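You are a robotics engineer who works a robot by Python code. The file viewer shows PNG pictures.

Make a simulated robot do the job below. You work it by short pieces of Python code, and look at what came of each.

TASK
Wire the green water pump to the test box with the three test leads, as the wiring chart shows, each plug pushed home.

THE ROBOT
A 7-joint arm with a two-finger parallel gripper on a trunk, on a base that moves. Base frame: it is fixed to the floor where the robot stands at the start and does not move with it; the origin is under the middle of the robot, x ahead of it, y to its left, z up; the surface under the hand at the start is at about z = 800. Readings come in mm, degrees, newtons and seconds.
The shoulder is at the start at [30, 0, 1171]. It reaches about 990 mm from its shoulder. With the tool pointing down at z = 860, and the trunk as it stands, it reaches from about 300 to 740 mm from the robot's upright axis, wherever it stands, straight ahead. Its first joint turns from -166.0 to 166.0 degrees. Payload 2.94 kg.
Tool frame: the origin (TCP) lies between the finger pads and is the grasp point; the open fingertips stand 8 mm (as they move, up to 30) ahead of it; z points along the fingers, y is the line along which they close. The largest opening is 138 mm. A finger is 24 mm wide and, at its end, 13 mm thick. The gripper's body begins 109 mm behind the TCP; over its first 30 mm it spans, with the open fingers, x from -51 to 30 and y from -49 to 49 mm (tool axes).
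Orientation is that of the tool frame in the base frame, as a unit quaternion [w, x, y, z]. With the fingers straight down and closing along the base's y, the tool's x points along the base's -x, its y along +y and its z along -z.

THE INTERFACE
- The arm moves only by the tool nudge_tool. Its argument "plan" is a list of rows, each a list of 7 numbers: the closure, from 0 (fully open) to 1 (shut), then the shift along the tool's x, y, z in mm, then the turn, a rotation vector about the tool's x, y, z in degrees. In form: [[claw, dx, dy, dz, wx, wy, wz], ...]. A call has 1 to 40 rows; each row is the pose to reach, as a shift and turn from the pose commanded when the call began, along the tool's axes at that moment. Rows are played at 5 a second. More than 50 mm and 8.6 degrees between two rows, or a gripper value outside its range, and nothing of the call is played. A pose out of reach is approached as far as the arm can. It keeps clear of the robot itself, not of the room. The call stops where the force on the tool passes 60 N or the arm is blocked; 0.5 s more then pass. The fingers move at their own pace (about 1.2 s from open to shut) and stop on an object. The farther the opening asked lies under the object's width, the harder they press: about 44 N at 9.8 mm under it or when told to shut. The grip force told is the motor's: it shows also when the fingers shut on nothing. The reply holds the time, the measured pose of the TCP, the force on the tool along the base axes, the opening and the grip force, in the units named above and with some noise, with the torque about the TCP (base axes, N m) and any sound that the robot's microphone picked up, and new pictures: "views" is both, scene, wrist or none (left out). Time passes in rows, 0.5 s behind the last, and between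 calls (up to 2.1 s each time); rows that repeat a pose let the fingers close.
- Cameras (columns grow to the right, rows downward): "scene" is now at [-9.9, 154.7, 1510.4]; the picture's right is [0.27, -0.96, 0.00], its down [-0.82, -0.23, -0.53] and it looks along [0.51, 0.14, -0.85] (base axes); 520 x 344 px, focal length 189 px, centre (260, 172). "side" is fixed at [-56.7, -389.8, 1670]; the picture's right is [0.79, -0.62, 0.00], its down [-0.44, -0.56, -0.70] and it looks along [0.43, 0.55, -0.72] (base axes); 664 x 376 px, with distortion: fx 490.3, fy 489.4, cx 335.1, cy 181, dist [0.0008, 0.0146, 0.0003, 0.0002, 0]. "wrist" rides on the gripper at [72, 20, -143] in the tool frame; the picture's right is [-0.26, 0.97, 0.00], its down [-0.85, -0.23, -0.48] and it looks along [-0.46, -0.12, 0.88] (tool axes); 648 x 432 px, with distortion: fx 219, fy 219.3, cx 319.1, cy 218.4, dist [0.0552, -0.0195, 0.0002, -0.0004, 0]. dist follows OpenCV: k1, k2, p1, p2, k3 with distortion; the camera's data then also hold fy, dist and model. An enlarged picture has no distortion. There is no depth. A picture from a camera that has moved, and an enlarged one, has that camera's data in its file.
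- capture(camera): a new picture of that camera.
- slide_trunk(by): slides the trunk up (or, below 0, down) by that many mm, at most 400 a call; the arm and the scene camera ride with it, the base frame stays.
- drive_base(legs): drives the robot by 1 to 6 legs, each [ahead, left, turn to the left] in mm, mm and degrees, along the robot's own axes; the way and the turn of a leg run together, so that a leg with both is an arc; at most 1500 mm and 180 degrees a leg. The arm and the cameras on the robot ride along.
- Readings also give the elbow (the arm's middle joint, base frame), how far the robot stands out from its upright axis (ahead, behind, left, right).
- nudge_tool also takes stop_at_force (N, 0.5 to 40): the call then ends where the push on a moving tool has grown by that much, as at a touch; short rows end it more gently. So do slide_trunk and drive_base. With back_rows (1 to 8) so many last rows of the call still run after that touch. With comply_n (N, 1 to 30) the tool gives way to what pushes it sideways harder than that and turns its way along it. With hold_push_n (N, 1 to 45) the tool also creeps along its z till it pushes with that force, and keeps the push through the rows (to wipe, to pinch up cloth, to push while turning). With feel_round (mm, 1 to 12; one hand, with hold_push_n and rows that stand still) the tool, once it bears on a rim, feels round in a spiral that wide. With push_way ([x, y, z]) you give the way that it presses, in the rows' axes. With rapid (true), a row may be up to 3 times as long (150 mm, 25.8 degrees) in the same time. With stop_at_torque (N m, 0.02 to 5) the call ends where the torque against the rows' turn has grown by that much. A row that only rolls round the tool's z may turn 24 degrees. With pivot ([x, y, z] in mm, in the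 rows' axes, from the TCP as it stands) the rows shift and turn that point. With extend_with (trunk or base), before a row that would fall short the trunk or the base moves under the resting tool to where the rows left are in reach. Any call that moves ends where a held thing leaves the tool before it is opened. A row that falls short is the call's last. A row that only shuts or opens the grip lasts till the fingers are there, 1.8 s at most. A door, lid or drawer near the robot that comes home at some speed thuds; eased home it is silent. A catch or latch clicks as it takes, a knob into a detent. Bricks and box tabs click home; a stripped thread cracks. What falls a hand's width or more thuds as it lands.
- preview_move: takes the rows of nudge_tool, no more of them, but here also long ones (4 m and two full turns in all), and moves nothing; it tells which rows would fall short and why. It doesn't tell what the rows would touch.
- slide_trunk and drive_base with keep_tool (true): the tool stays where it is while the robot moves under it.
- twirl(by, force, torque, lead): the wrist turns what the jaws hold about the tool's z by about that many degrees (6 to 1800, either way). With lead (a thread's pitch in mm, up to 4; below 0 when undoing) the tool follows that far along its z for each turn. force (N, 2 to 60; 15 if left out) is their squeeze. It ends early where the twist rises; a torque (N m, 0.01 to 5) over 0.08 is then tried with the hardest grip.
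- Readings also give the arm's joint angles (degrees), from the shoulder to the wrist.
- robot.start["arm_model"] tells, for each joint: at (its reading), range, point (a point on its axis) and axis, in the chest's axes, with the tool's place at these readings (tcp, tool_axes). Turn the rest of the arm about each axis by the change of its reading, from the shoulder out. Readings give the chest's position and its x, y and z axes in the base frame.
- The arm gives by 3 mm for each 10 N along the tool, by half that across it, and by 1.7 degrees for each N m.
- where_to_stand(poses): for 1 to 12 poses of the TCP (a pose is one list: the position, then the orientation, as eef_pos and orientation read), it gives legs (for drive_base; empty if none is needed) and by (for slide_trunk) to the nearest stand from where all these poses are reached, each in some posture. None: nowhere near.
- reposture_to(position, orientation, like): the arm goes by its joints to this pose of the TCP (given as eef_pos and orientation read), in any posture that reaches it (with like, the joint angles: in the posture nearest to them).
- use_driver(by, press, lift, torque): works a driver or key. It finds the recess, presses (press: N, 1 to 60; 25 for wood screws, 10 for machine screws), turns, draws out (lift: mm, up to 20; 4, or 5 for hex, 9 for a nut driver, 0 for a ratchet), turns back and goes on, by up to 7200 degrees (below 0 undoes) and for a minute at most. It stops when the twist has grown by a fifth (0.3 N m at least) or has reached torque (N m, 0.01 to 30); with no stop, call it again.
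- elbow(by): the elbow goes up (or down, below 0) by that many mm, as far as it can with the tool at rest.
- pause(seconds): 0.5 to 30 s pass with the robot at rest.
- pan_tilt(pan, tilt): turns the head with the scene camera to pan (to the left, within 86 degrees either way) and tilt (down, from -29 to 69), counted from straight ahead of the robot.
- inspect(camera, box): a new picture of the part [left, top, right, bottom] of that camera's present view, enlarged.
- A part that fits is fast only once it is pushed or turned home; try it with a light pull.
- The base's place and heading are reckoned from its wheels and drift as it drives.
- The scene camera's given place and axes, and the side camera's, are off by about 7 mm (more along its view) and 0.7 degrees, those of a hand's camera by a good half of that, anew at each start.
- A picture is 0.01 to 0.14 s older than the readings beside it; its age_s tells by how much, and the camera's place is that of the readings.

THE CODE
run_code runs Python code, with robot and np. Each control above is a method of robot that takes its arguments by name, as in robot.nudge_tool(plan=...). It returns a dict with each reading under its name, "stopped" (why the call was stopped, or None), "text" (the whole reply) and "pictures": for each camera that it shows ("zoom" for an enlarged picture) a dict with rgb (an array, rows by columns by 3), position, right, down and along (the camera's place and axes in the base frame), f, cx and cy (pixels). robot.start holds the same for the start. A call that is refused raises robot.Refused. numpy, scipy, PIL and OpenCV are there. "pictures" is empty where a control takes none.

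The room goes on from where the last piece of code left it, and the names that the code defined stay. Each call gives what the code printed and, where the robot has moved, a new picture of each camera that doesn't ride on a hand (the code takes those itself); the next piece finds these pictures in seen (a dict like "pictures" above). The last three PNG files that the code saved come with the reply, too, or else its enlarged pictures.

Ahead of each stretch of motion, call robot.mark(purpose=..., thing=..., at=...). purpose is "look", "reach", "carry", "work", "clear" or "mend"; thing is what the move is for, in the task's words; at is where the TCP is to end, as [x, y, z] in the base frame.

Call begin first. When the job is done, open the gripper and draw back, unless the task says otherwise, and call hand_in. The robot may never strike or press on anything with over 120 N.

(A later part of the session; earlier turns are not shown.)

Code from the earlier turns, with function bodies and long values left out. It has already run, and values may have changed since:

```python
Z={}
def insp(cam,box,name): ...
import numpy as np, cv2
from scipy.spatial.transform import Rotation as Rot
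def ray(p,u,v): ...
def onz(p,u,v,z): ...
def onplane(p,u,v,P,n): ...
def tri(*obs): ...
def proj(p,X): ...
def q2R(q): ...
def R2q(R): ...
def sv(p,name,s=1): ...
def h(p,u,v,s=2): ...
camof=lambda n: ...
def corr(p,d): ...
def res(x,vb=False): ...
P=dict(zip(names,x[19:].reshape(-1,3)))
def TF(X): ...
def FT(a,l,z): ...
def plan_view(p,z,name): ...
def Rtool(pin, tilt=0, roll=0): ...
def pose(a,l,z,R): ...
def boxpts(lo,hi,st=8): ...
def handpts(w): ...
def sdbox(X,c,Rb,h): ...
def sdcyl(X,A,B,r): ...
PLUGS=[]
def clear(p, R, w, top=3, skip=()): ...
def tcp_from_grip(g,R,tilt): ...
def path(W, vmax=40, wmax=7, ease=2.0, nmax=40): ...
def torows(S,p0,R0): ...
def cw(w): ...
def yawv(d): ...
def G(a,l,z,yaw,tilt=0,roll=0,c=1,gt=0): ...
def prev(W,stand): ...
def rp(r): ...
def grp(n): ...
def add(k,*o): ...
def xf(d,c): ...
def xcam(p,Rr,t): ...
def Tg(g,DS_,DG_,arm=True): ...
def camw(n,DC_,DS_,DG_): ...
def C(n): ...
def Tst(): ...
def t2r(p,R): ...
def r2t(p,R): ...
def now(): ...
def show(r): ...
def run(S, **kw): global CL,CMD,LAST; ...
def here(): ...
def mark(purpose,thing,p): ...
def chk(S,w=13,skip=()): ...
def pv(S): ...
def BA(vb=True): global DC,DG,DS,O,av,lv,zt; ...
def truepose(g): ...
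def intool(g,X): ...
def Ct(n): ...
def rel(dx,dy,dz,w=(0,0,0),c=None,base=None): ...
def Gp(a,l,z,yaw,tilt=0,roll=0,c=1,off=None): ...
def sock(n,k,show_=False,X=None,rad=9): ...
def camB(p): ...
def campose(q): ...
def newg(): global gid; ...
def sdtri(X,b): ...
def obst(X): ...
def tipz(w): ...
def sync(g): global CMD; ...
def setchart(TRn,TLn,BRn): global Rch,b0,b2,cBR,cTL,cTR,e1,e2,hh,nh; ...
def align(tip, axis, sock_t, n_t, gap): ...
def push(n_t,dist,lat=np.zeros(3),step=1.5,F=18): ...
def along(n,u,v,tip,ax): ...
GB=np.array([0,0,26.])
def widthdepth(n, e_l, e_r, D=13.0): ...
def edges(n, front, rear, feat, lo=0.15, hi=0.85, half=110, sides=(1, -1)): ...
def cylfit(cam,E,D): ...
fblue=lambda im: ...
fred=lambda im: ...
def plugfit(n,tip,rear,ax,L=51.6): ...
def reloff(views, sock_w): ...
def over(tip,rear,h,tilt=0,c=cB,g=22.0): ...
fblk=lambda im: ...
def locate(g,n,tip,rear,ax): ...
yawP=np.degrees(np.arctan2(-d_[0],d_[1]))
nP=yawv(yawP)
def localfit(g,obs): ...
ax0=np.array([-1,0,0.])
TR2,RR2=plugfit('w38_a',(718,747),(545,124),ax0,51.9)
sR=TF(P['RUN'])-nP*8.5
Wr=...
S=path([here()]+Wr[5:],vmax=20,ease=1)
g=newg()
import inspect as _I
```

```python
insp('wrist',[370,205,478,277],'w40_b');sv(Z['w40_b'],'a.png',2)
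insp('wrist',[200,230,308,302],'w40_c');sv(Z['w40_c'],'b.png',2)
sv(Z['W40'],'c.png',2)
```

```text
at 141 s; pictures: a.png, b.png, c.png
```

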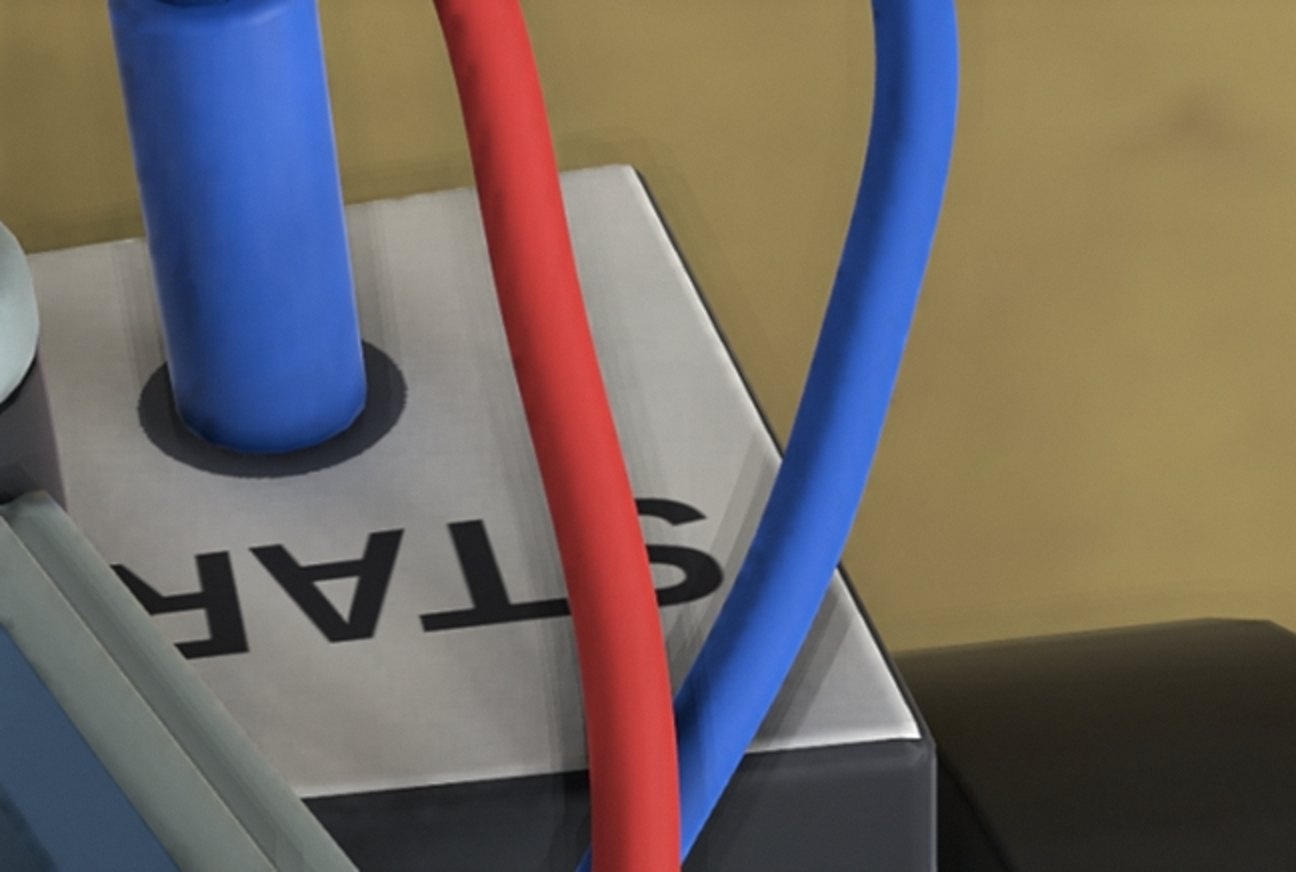

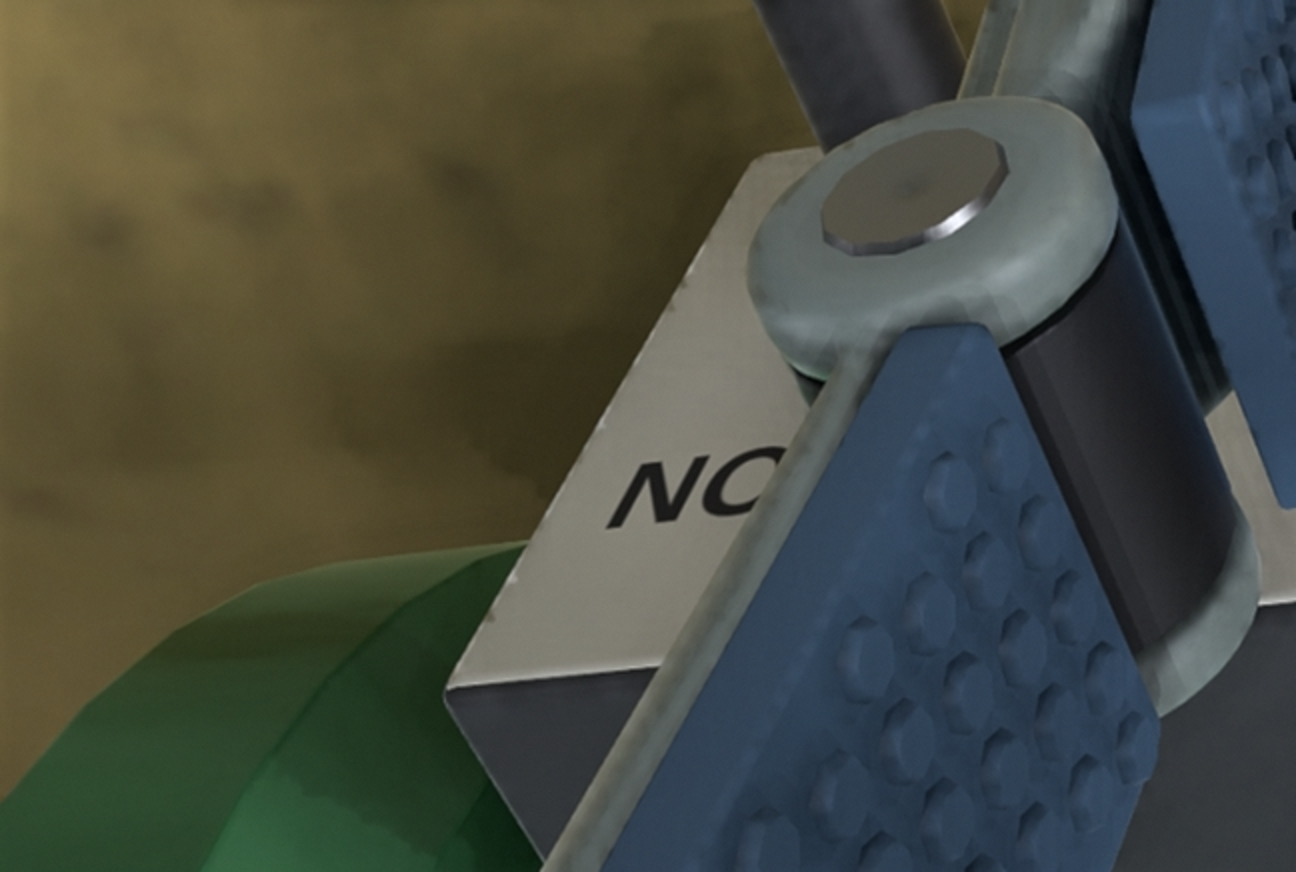

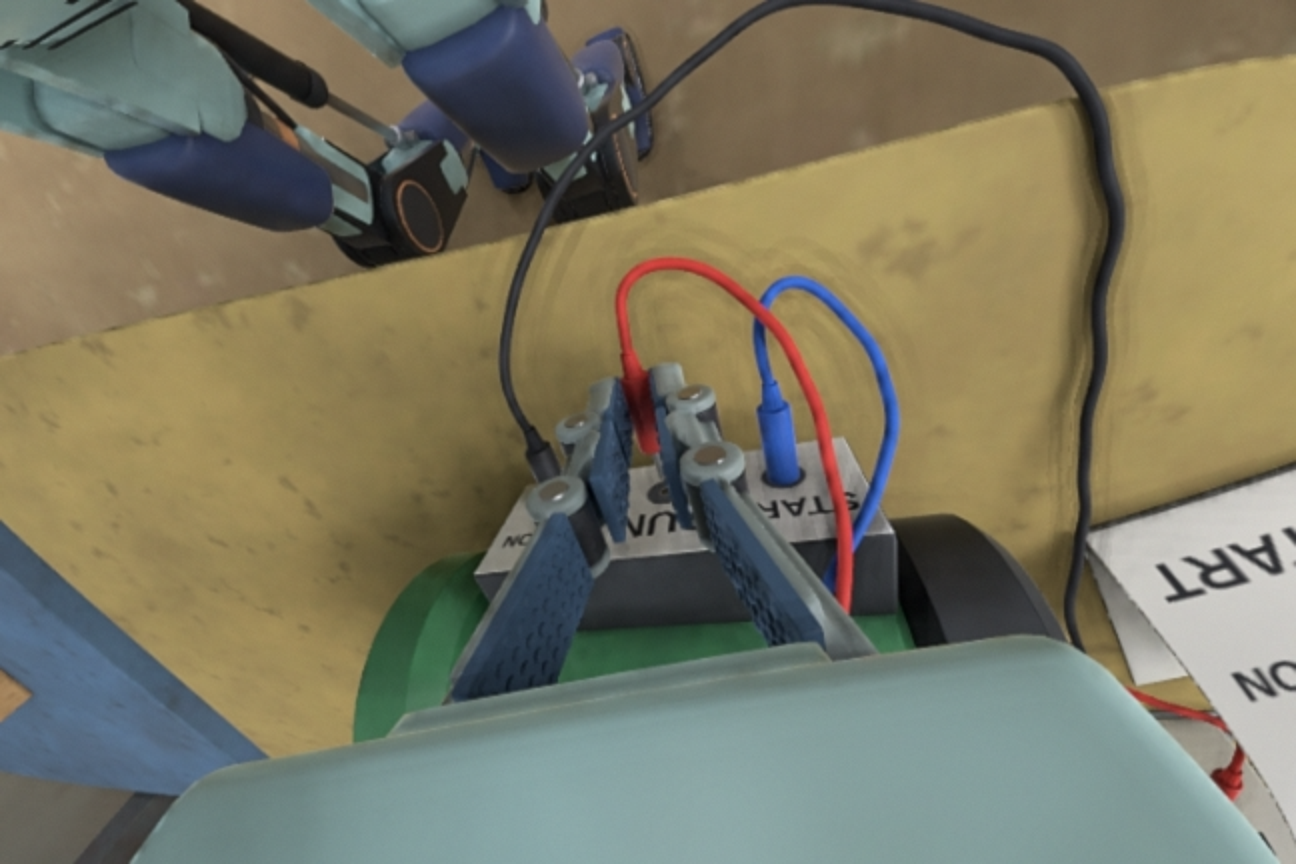

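```python
obs=[('RUN','w40_a',728,816,.15),('START','w40_b',273,403,.3),('pTL','w40_b',921,739,.6),('pBL','w40_b',630,165,.6),
     ('pTR','w40_c',446,690,.6),('pBR','w40_c',755,157,.6),
     ('q1','s40_a',560,343,.6),('q1b','s40_a',511,177,.6),('q2','s40_a',765,442,.6),('q2b','s40_a',733,280,.6),
     ('q1','c40_b',432,351,.6),('q1b','c40_b',396,286,.6),('q2','c40_b',612,392,.6),('q2b','c40_b',592,322,.6)]
localfit('40',obs)
p,R,c=here()
print('tip - RUN', p+R@TR2-TF(P['RUN']), 'TR2',TR2,'nP',nP)
tg=align(TR2,ax0+np.array([0,-.007,0]),TF(P['RUN']),nP,2.2)
print(tg[0]-p)
```

```text
RUN w40_a [0.04 0.02]
START w40_b [-0.3  -0.44]
pTL w40_b [0.2  0.04]
pBL w40_b [0.39 0.24]
pTR w40_c [-0.68 -0.01]
pBR w40_c [-0.17 -0.01]
q1 s40_a [ 0.05 -0.12]
q1b s40_a [ 0.04 -0.08]
q2 s40_a [-0.11 -0.48]
q2b s40_a [-0.14 -0.17]
q1 c40_b [0.97 2.31]
q1b c40_b [0.36 0.29]
q2 c40_b [-0.41 -0.05]
q2b c40_b [-0.31 -0.3 ]
DG [ 1.92  0.53  0.72 -0.06  0.05 -0.12]
tip - RUN [-5.34  0.05 -1.67] TR2 [-40.63  -0.09  24.26] nP [1.   0.05 0.  ]
turn [-0.01  0.09  0.85] tip-socket now [-5.34  0.05 -1.67]
[ 3.16 -0.78  1.73]
at 141 s; pictures: none, as the robot has not moved
```

```python
TR2=TR2+np.array([0,0,.4])
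tg=align(TR2,ax0+np.array([0,-.004,0]),TF(P['RUN']),nP,2.2)
mark('work','red test lead',tg[0]+nP*20)
r=run(path([here(),tg],vmax=3,ease=1)+[tg])
g=newg()
insp('wrist',[272,178,380,250],'w%s_a'%g);sv(Z['w%s_a'%g],'a.png',2)
insp('wrist',[318,228,354,252],'w%s_b'%g);sv(Z['w%s_b'%g],'b.png',2)
```

```text
turn [-0.    0.07  0.68] tip-socket now [-5.34 -0.   -2.06]
err [-2.43 -0.62  2.43] [ 0.1  -0.22  0.02]
{'t': 141.6, 'stopped': None, 'eef_pos': [245.8, 37.6, 885.3], 'wrist_force': [0.6, 0.0, -0.2], 'ft_torque': [-0.03, 0.0, -0.02], 'gripper_width': 12.9, 'gripper_force': 43.8, 'joint angles': [-48.1, 26.6, 7.5, 136.5, -20.7, 24.8, 71.0], 'trunk travel left (down, up)': [-391.0, 63.0]}
["joints allow a turn about the tool's z of: [170.0, -290.0]"]
group 41 cam-derived minus commanded [-2.36 -1.06  0.47]
at 142 s; pictures: scene, side, a.png, b.png
```

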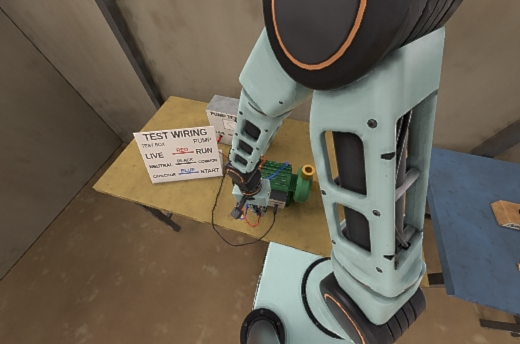

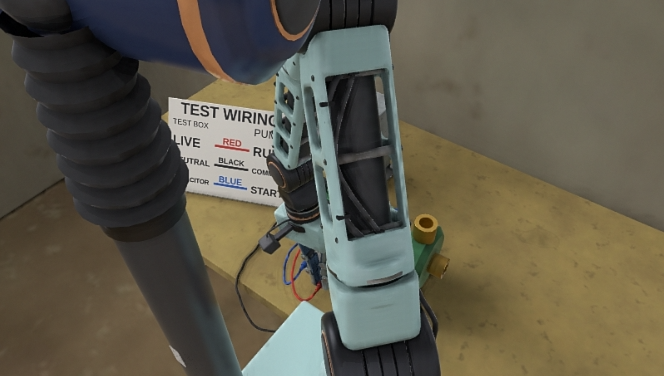

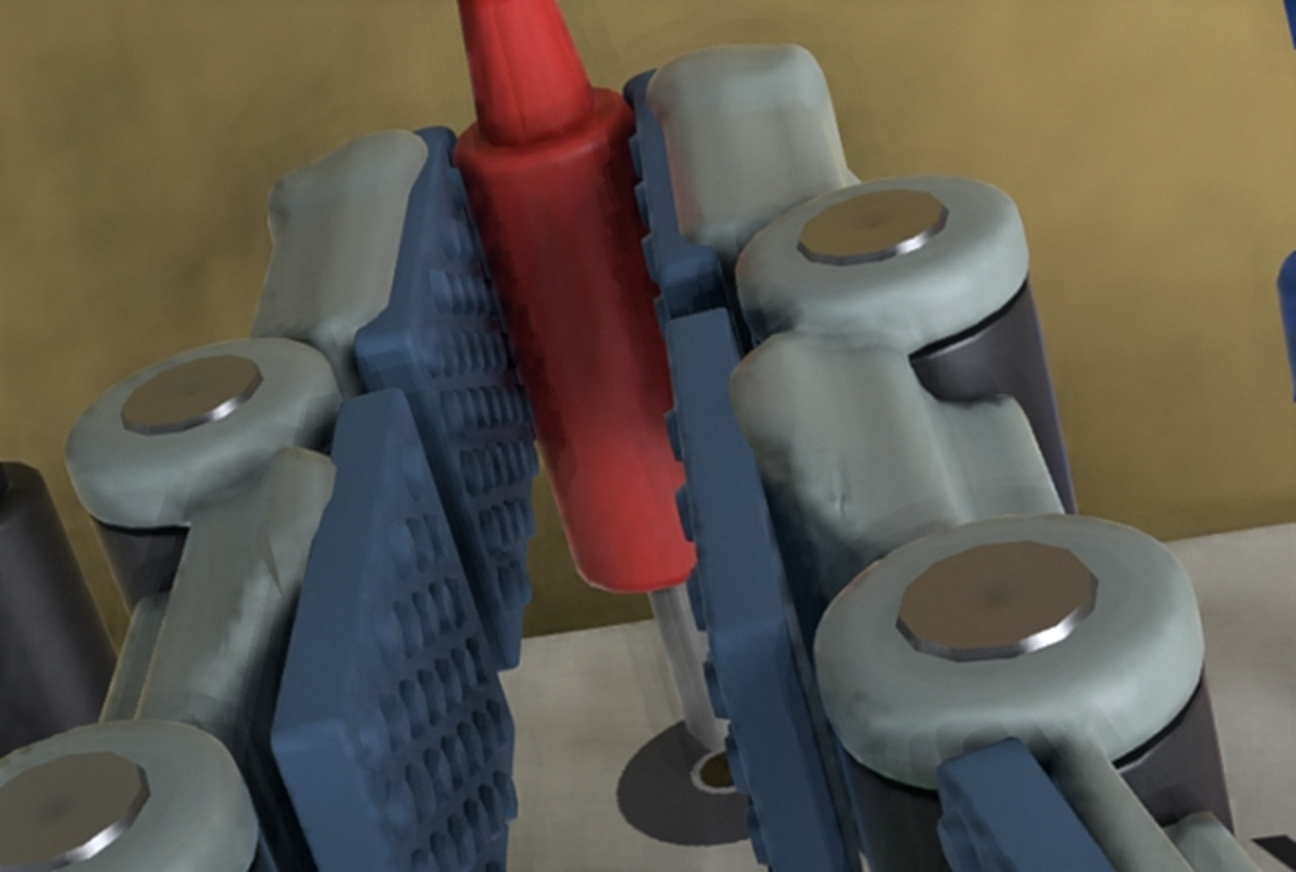

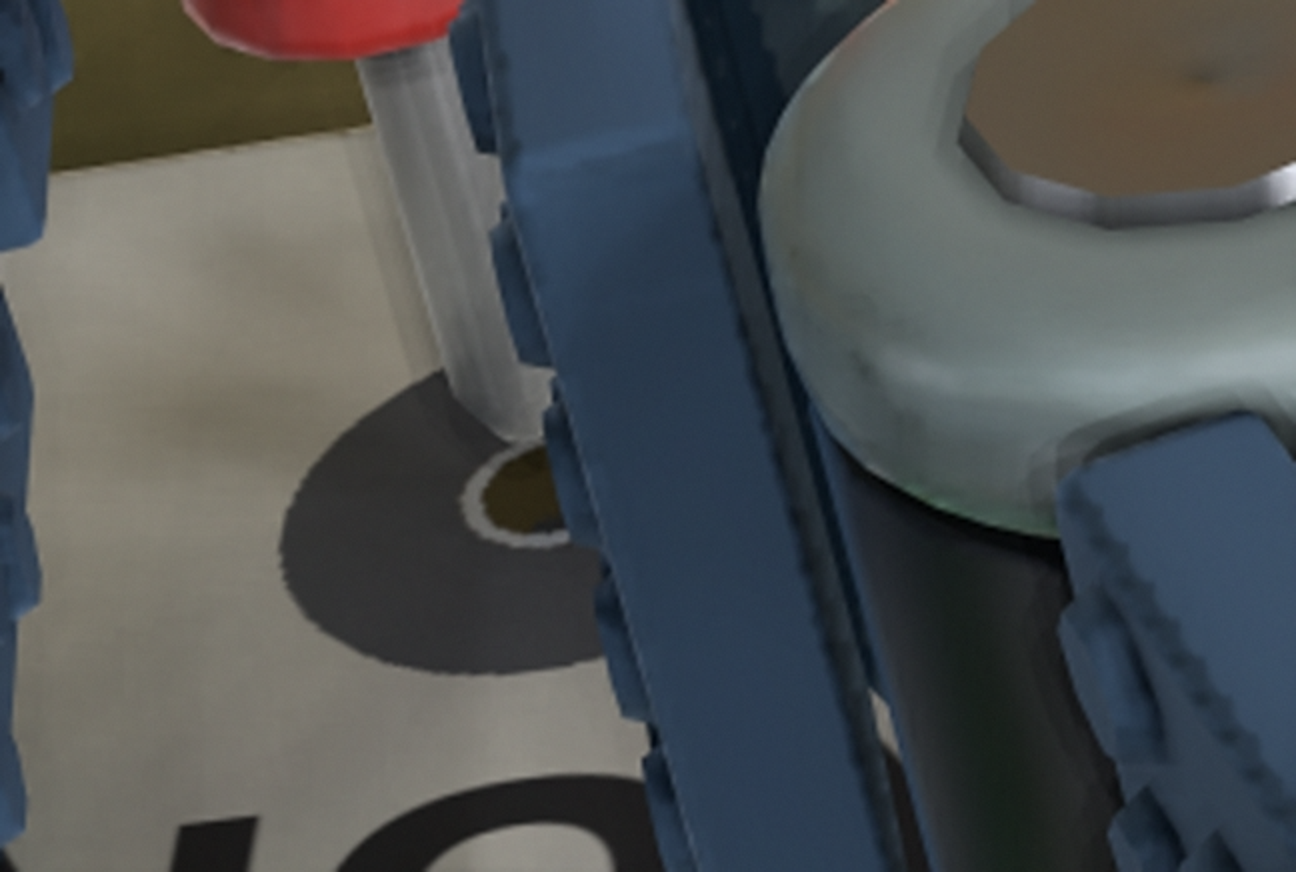

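```python
insp('wrist',[370,205,478,277],'w41_c');sv(Z['w41_c'],'a.png',2)
insp('wrist',[200,230,308,302],'w41_d');sv(Z['w41_d'],'b.png',2)
insp('side',[260,245,370,307],'s41_a');sv(Z['s41_a'],'c.png',2)
```

```text
at 142 s; pictures: a.png, b.png, c.png
```

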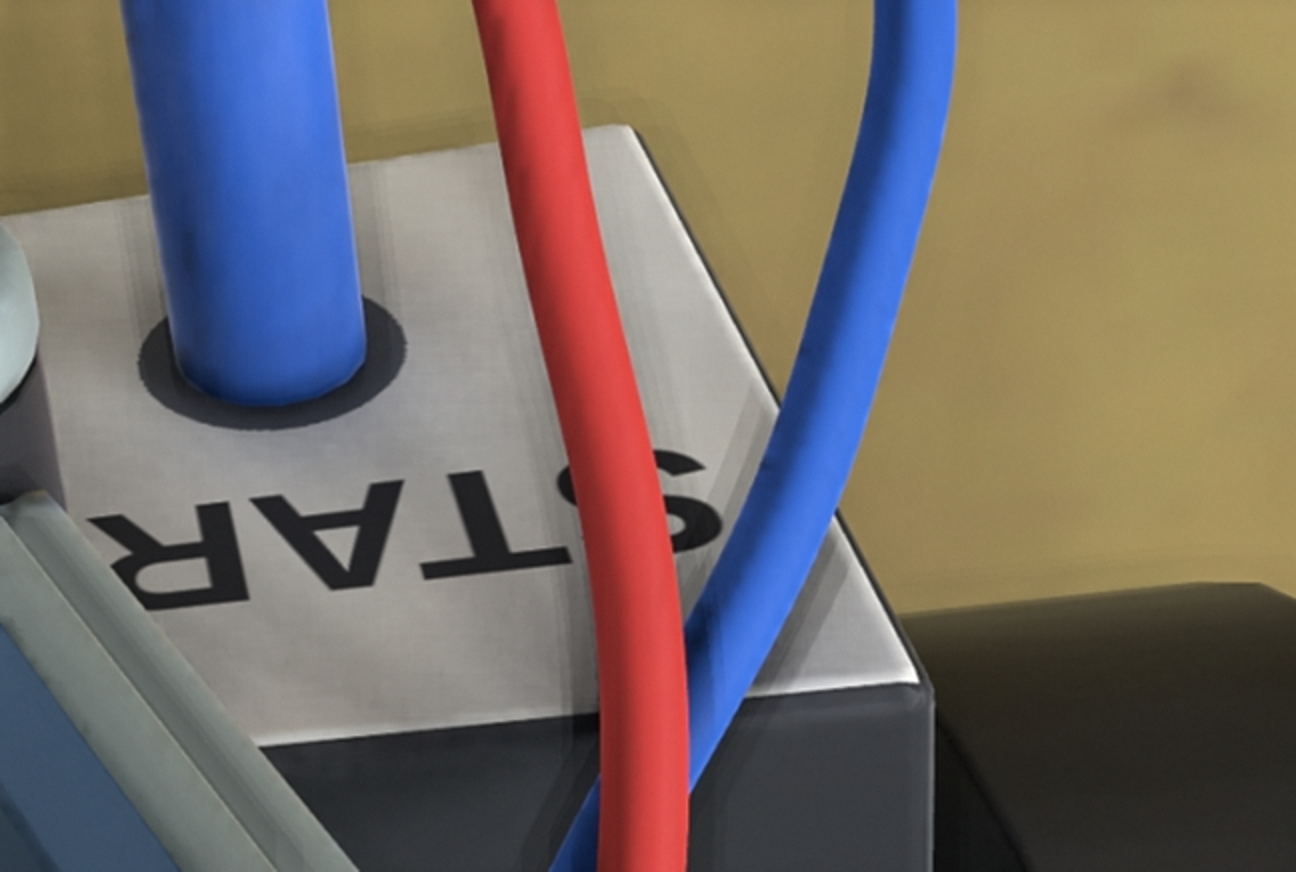

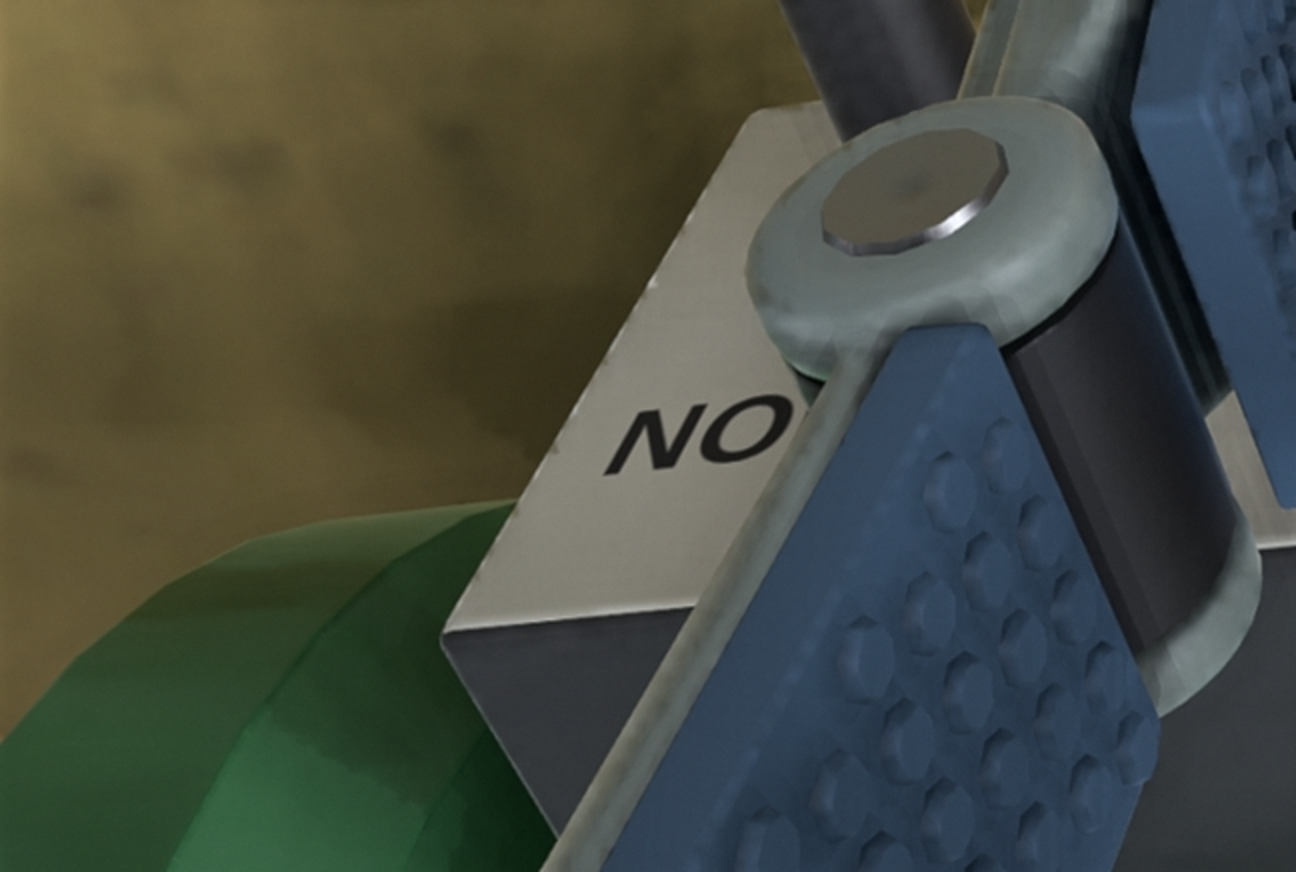

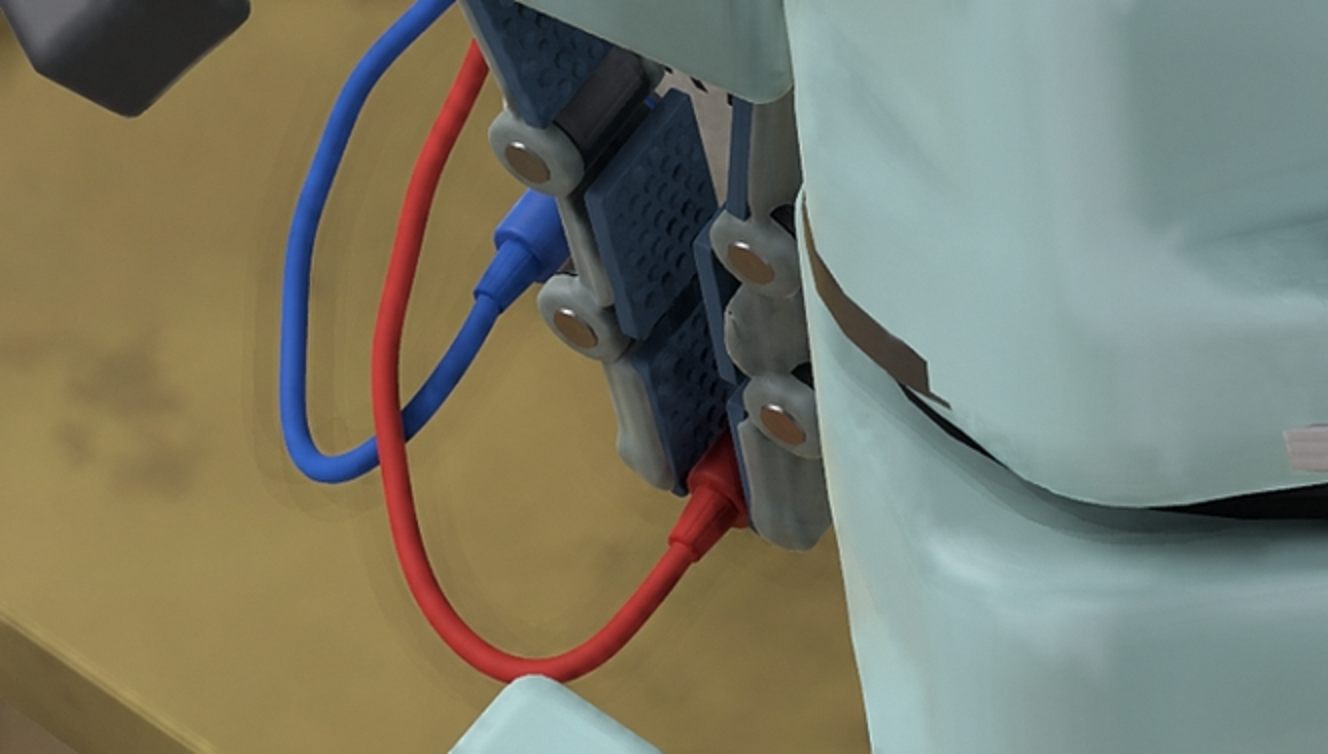

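```python
obs=[('RUN','w41_a',728,769,.15),('START','w41_c',273,356,.3),('pTL','w41_c',920,683,.6),('pBL','w41_c',630,125,.6),
     ('pTR','w41_d',442,634,.6),('pBR','w41_d',752,111,.6),
     ('q1','s41_a',575,328,.6),('q1b','s41_a',527,162,.6),('q2','s41_a',782,424,.6),('q2b','s41_a',751,263,.6)]
localfit('41',obs)
p,R,c=here()
e=p+R@TR2-TF(P['RUN']);print('tip - RUN',e,'axis',R@ax0)
```

```text
RUN w41_a [0.13 0.06]
START w41_c [-0.28 -0.26]
pTL w41_c [0.15 0.14]
pBL w41_c [0.24 0.36]
pTR w41_d [-0.49 -0.12]
pBR w41_d [-0.17  0.01]
q1 s41_a [ 0.04 -0.12]
q1b s41_a [-0.06 -0.03]
q2 s41_a [-0.12 -0.3 ]
q2b s41_a [-0.2 -0.1]
DG [ 2.04  0.6  -0.49  0.06 -0.06  0.03]
tip - RUN [-2.57 -0.45  0.09] axis [1.   0.06 0.  ]
at 142 s; pictures: none, as the robot has not moved
```

```python
lat=-(e-nP*(e@nP))
print(lat)
mark('work','red test lead',p+nP*22)
r=push(nP,-(e@nP)+26.5,lat=lat,step=2.0,F=21)
print(r['text'][-500:])
insp('wrist',[272,178,380,250],'w42_x');sv(Z['w42_x'],'a.png',2)
```

```text
[-0.02  0.31 -0.09]
err [-9.65 -2.91  2.04] [-0.46  0.66  0.26]
{'t': 145.2, 'stopped': None, 'eef_pos': [265.6, 44.8, 884.8], 'wrist_force': [-19.4, -2.9, 4.7], 'ft_torque': [-0.04, 0.32, -0.08], 'gripper_width': 12.9, 'gripper_force': 43.8, 'joint angles': [-44.0, 28.0, 8.3, 133.3, -19.8, 27.1, 66.2], 'trunk travel left (down, up)': [-391.0, 63.0]}
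['mean force: [-19.04, -3.53, 3.95]', "joints allow a turn about the tool's z of: [180.0, -280.0]", 'heard: snap']
moved [21.01  1.62 -0.5 ] force [-19.29   1.71   3.95]
.04, 0.32, -0.08]
gripper_width: 12.9
gripper_force: 43.8
joint angles: [-44.0, 28.0, 8.3, 133.3, -19.8, 27.1, 66.2]
elbow: [218.4, -61.7, 1475.6]
joints allow a turn about the tool's z of: [180.0, -280.0]
trunk travel left (down, up): [-391.0, 63.0]
robot x, y, heading: [96.7, -243.6, 16.3]
stands out: [294.0, 283.0, 319.0, 283.0]
chest position: [97.5, -243.9, 1171.0]
chest axes: [[0.9599, 0.2803, 0.002], [-0.2803, 0.9599, 0.0], [-0.0019, -0.0006, 1.0]]
head pan, tilt: [15.6, 58.3]
heard: snap
at 145 s; pictures: scene, side, a.png
```

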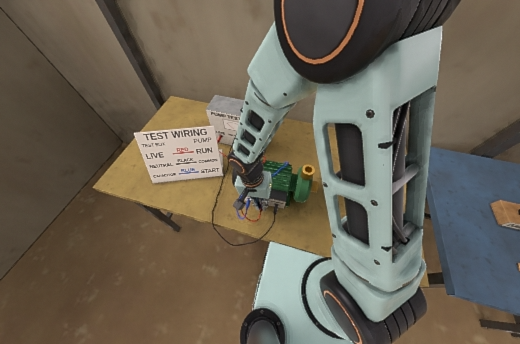

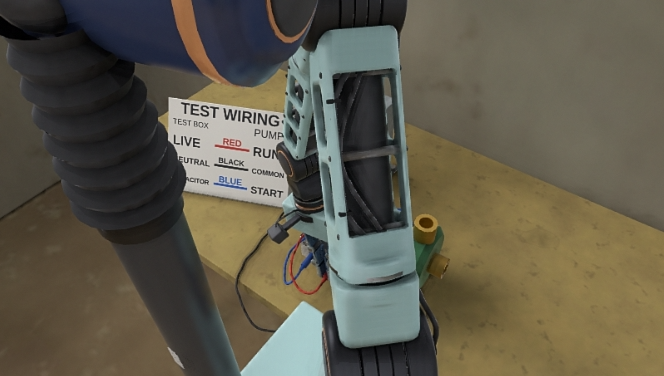

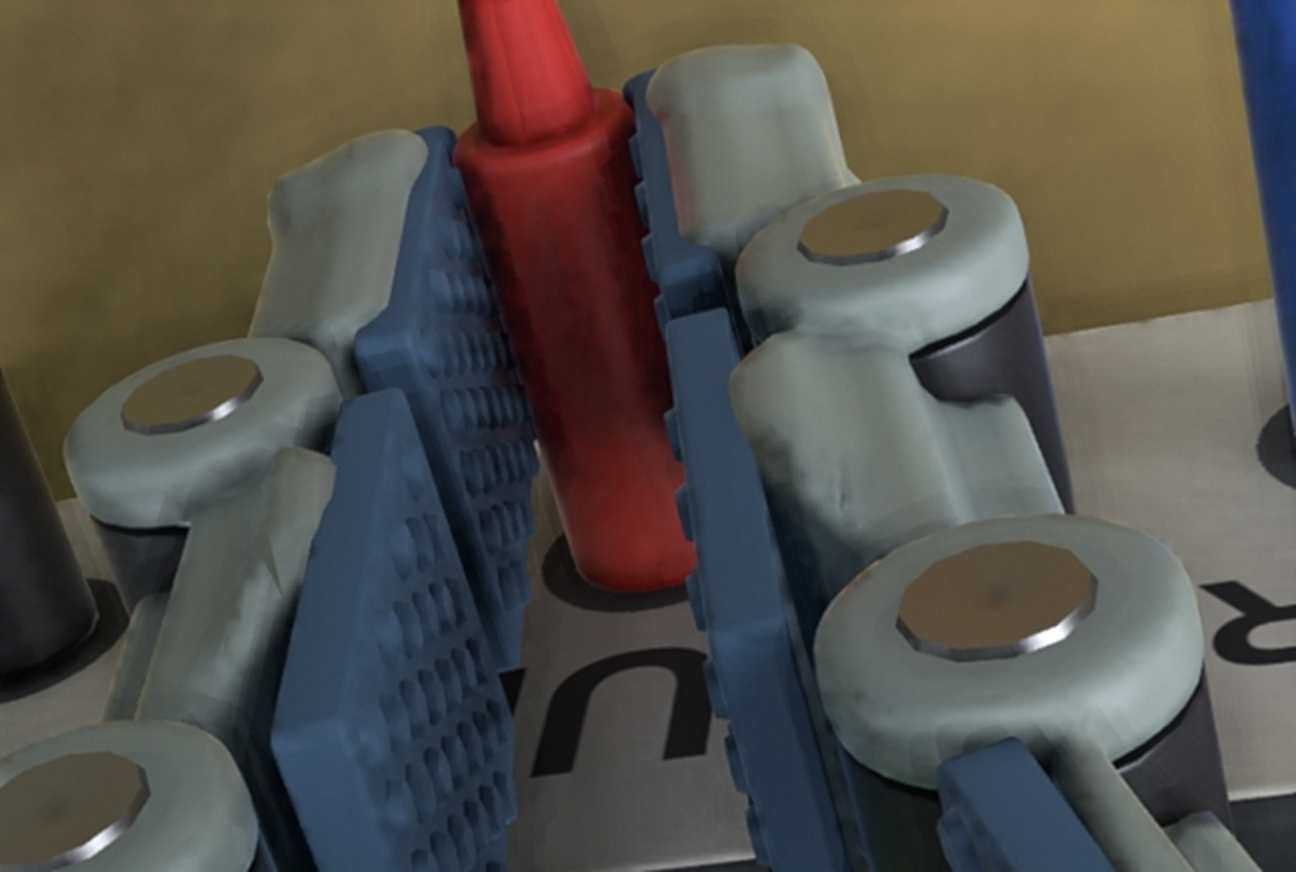

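```python
mark('work','red test lead',here()[0]-nP*8)
r=push(nP,-10.5,step=2.5,F=None)
insp('wrist',[272,178,380,250],'w42_y');sv(Z['w42_y'],'a.png',2)
```

```text
err [-0.34 -0.02  2.04] [-0.06 -0.22  0.08]
{'t': 146.7, 'stopped': None, 'eef_pos': [265.0, 44.2, 884.8], 'wrist_force': [3.2, 1.1, 2.0], 'ft_torque': [0.04, -0.13, -0.02], 'gripper_width': 12.9, 'gripper_force': 44.3, 'joint angles': [-46.0, 27.5, 7.1, 134.2, -20.8, 25.9, 68.4], 'trunk travel left (down, up)': [-391.0, 63.0]}
['mean force: [3.53, 1.75, 1.87]', "joints allow a turn about the tool's z of: [180.0, -280.0]"]
moved [-0.74 -0.42  0.  ] force [3.87 0.74 1.87]
at 147 s; pictures: scene, side, a.png
```

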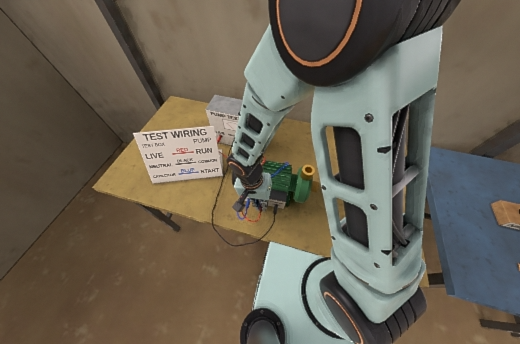

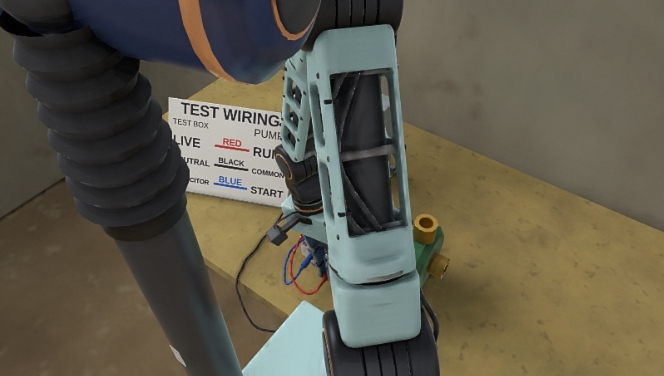

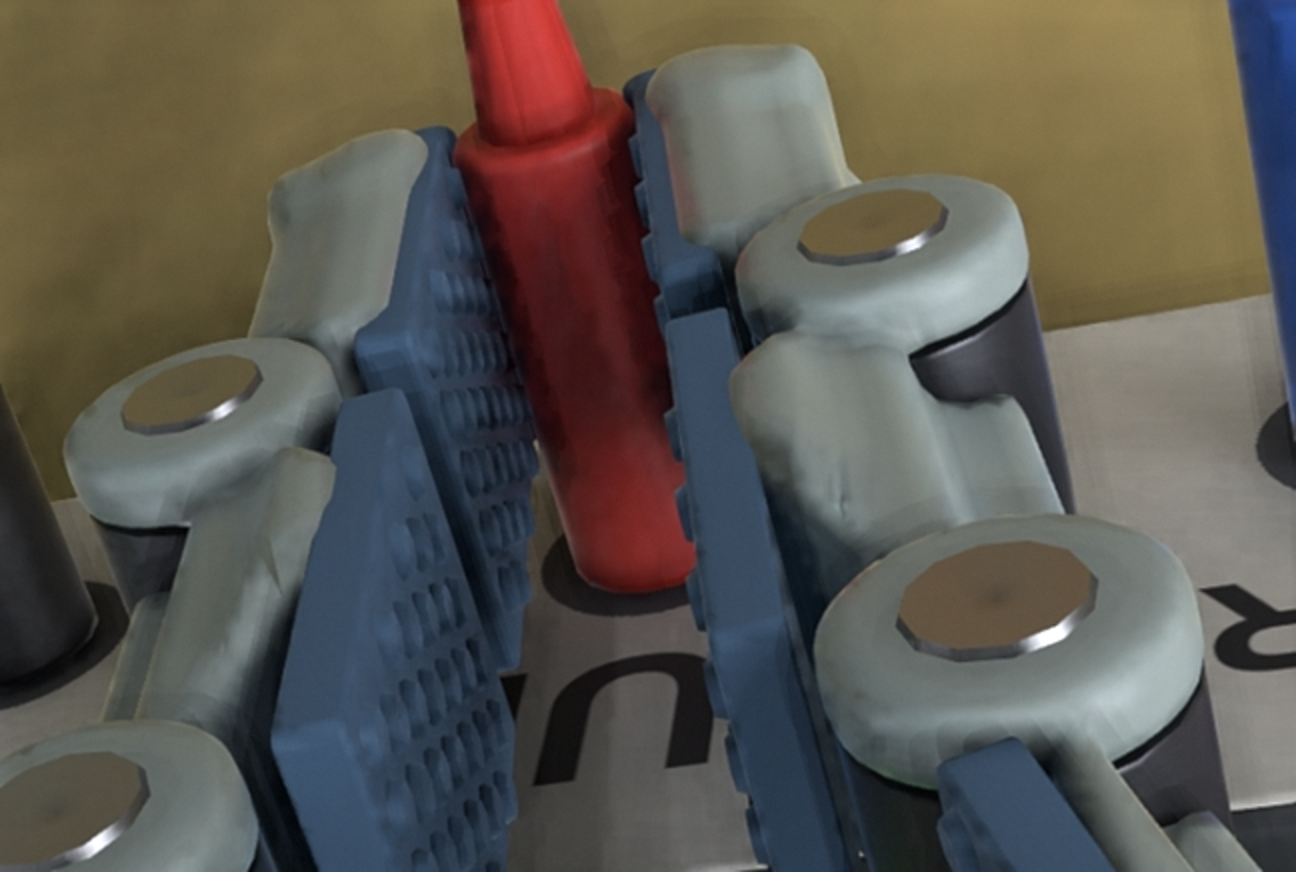

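```python
h0=here();print(h0[0],h0[1][:,2])
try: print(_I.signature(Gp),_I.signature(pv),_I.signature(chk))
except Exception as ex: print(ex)
p1=(h0[0]+nP*2.5,h0[1],cw(27))
p2=rel(0,0,-80,base=p1)
print(p2[0])
for end in ([-250,-330,300],[-230,-360,310],[-270,-290,300]):
    p3=(p2[0]+np.array([5,-25,70.]),p2[1],cw(50))
    p4=(np.array(end,float),Rot.from_rotvec([0,0,np.radians(-8)]).as_matrix()@Gp(0,0,0,yawP,0,0,0)[1],0.0)
    S=[(p1[0],p1[1],1.0),p1,p1]+path([p1,p2,p3,p4])
    print(end,len(S));pv(S)
```

```text
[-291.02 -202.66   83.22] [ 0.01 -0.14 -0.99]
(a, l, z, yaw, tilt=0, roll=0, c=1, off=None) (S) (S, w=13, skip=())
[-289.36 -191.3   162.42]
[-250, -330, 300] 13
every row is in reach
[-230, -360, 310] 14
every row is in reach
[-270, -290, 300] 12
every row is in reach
at 147 s; pictures: scene, side
```

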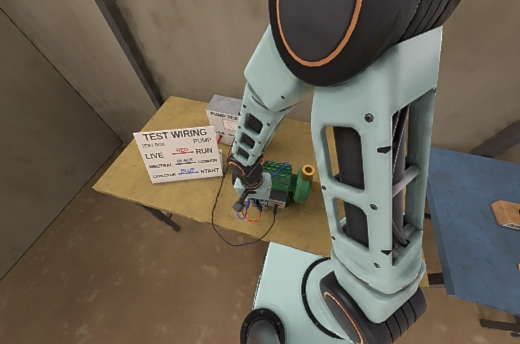

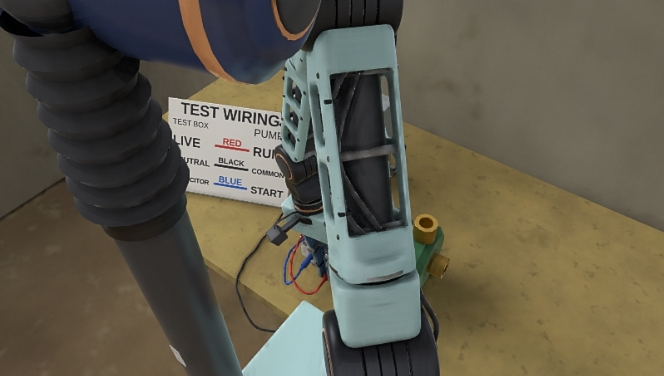

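```python
end=[-235,-355,310]
p3=(p2[0]+np.array([5,-25,70.]),p2[1],cw(50))
p4=(np.array(end,float),Rot.from_rotvec([0,0,np.radians(-8)]).as_matrix()@Gp(0,0,0,yawP,0,0,0)[1],0.0)
S=[(p1[0],p1[1],1.0),p1,p1]+path([p1,p2,p3,p4])
for s in S: print(np.round(s[0]),round(s[2],2))
mark('clear','red test lead',p4[0])
r=run(S)
g=newg();sv(Z['W'+g],'a.png',2)
```

```text
[-289. -203.   83.] 1.0
[-289. -203.   83.] 0.8
[-289. -203.   83.] 0.8
[-289. -200.   92.] 0.8
[-289. -194.  118.] 0.8
[-289. -191.  155.] 0.8
[-288. -196.  190.] 0.74
[-286. -211.  224.] 0.66
[-280. -233.  252.] 0.52
[-271. -259.  275.] 0.37
[-260. -290.  292.] 0.24
[-248. -322.  304.] 0.11
[-238. -347.  309.] 0.03
[-235. -355.  310.] 0.0
err [-0.93  0.85  0.6 ] [-0.15  0.1   0.09]
{'t': 152.7, 'stopped': None, 'eef_pos': [360.8, -85.6, 1110.1], 'wrist_force': [0.4, 0.1, 0.1], 'ft_torque': [-0.03, 0.02, 0.01], 'gripper_width': 137.8, 'gripper_force': 0.1, 'joint angles': [78.8, 39.0, 118.9, 132.5, -35.1, 72.6, 63.3], 'trunk travel left (down, up)': [-391.0, 63.0]}
["joints allow a turn about the tool's z of: [140.0, -270.0]"]
group 42 cam-derived minus commanded [-2.23 -0.81 -0.09]
at 153 s; pictures: scene, side, a.png
```

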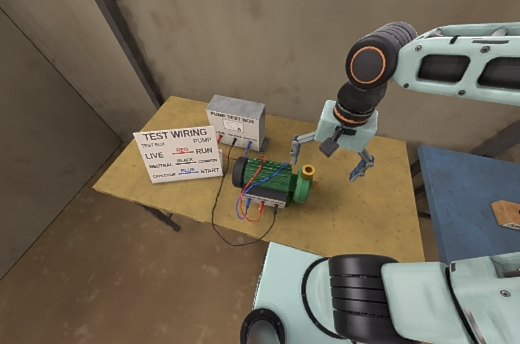

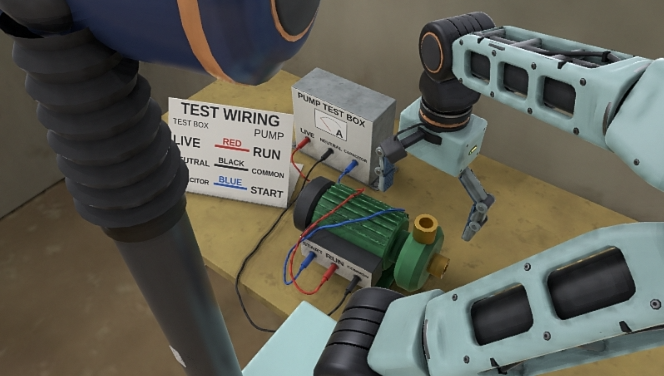

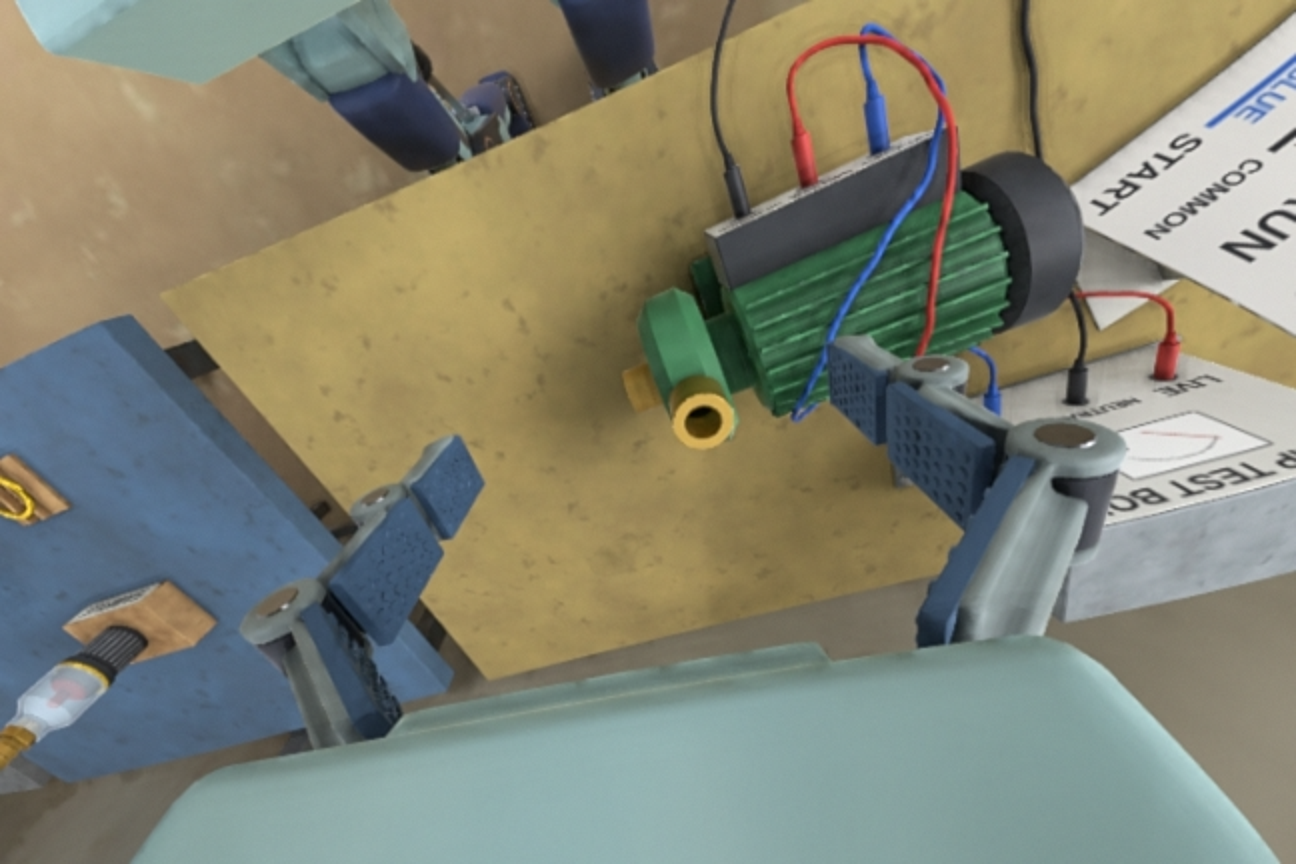

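```python
insp('side',[280,225,390,287],'s42_a');sv(Z['s42_a'],'a.png',2)
insp('side',[280,120,390,182],'s42_b');sv(Z['s42_b'],'b.png',2)
insp('scene',[120,95,330,255],'c42_a');sv(Z['c42_a'],'c.png',2)
```

```text
at 153 s; pictures: a.png, b.png, c.png
```

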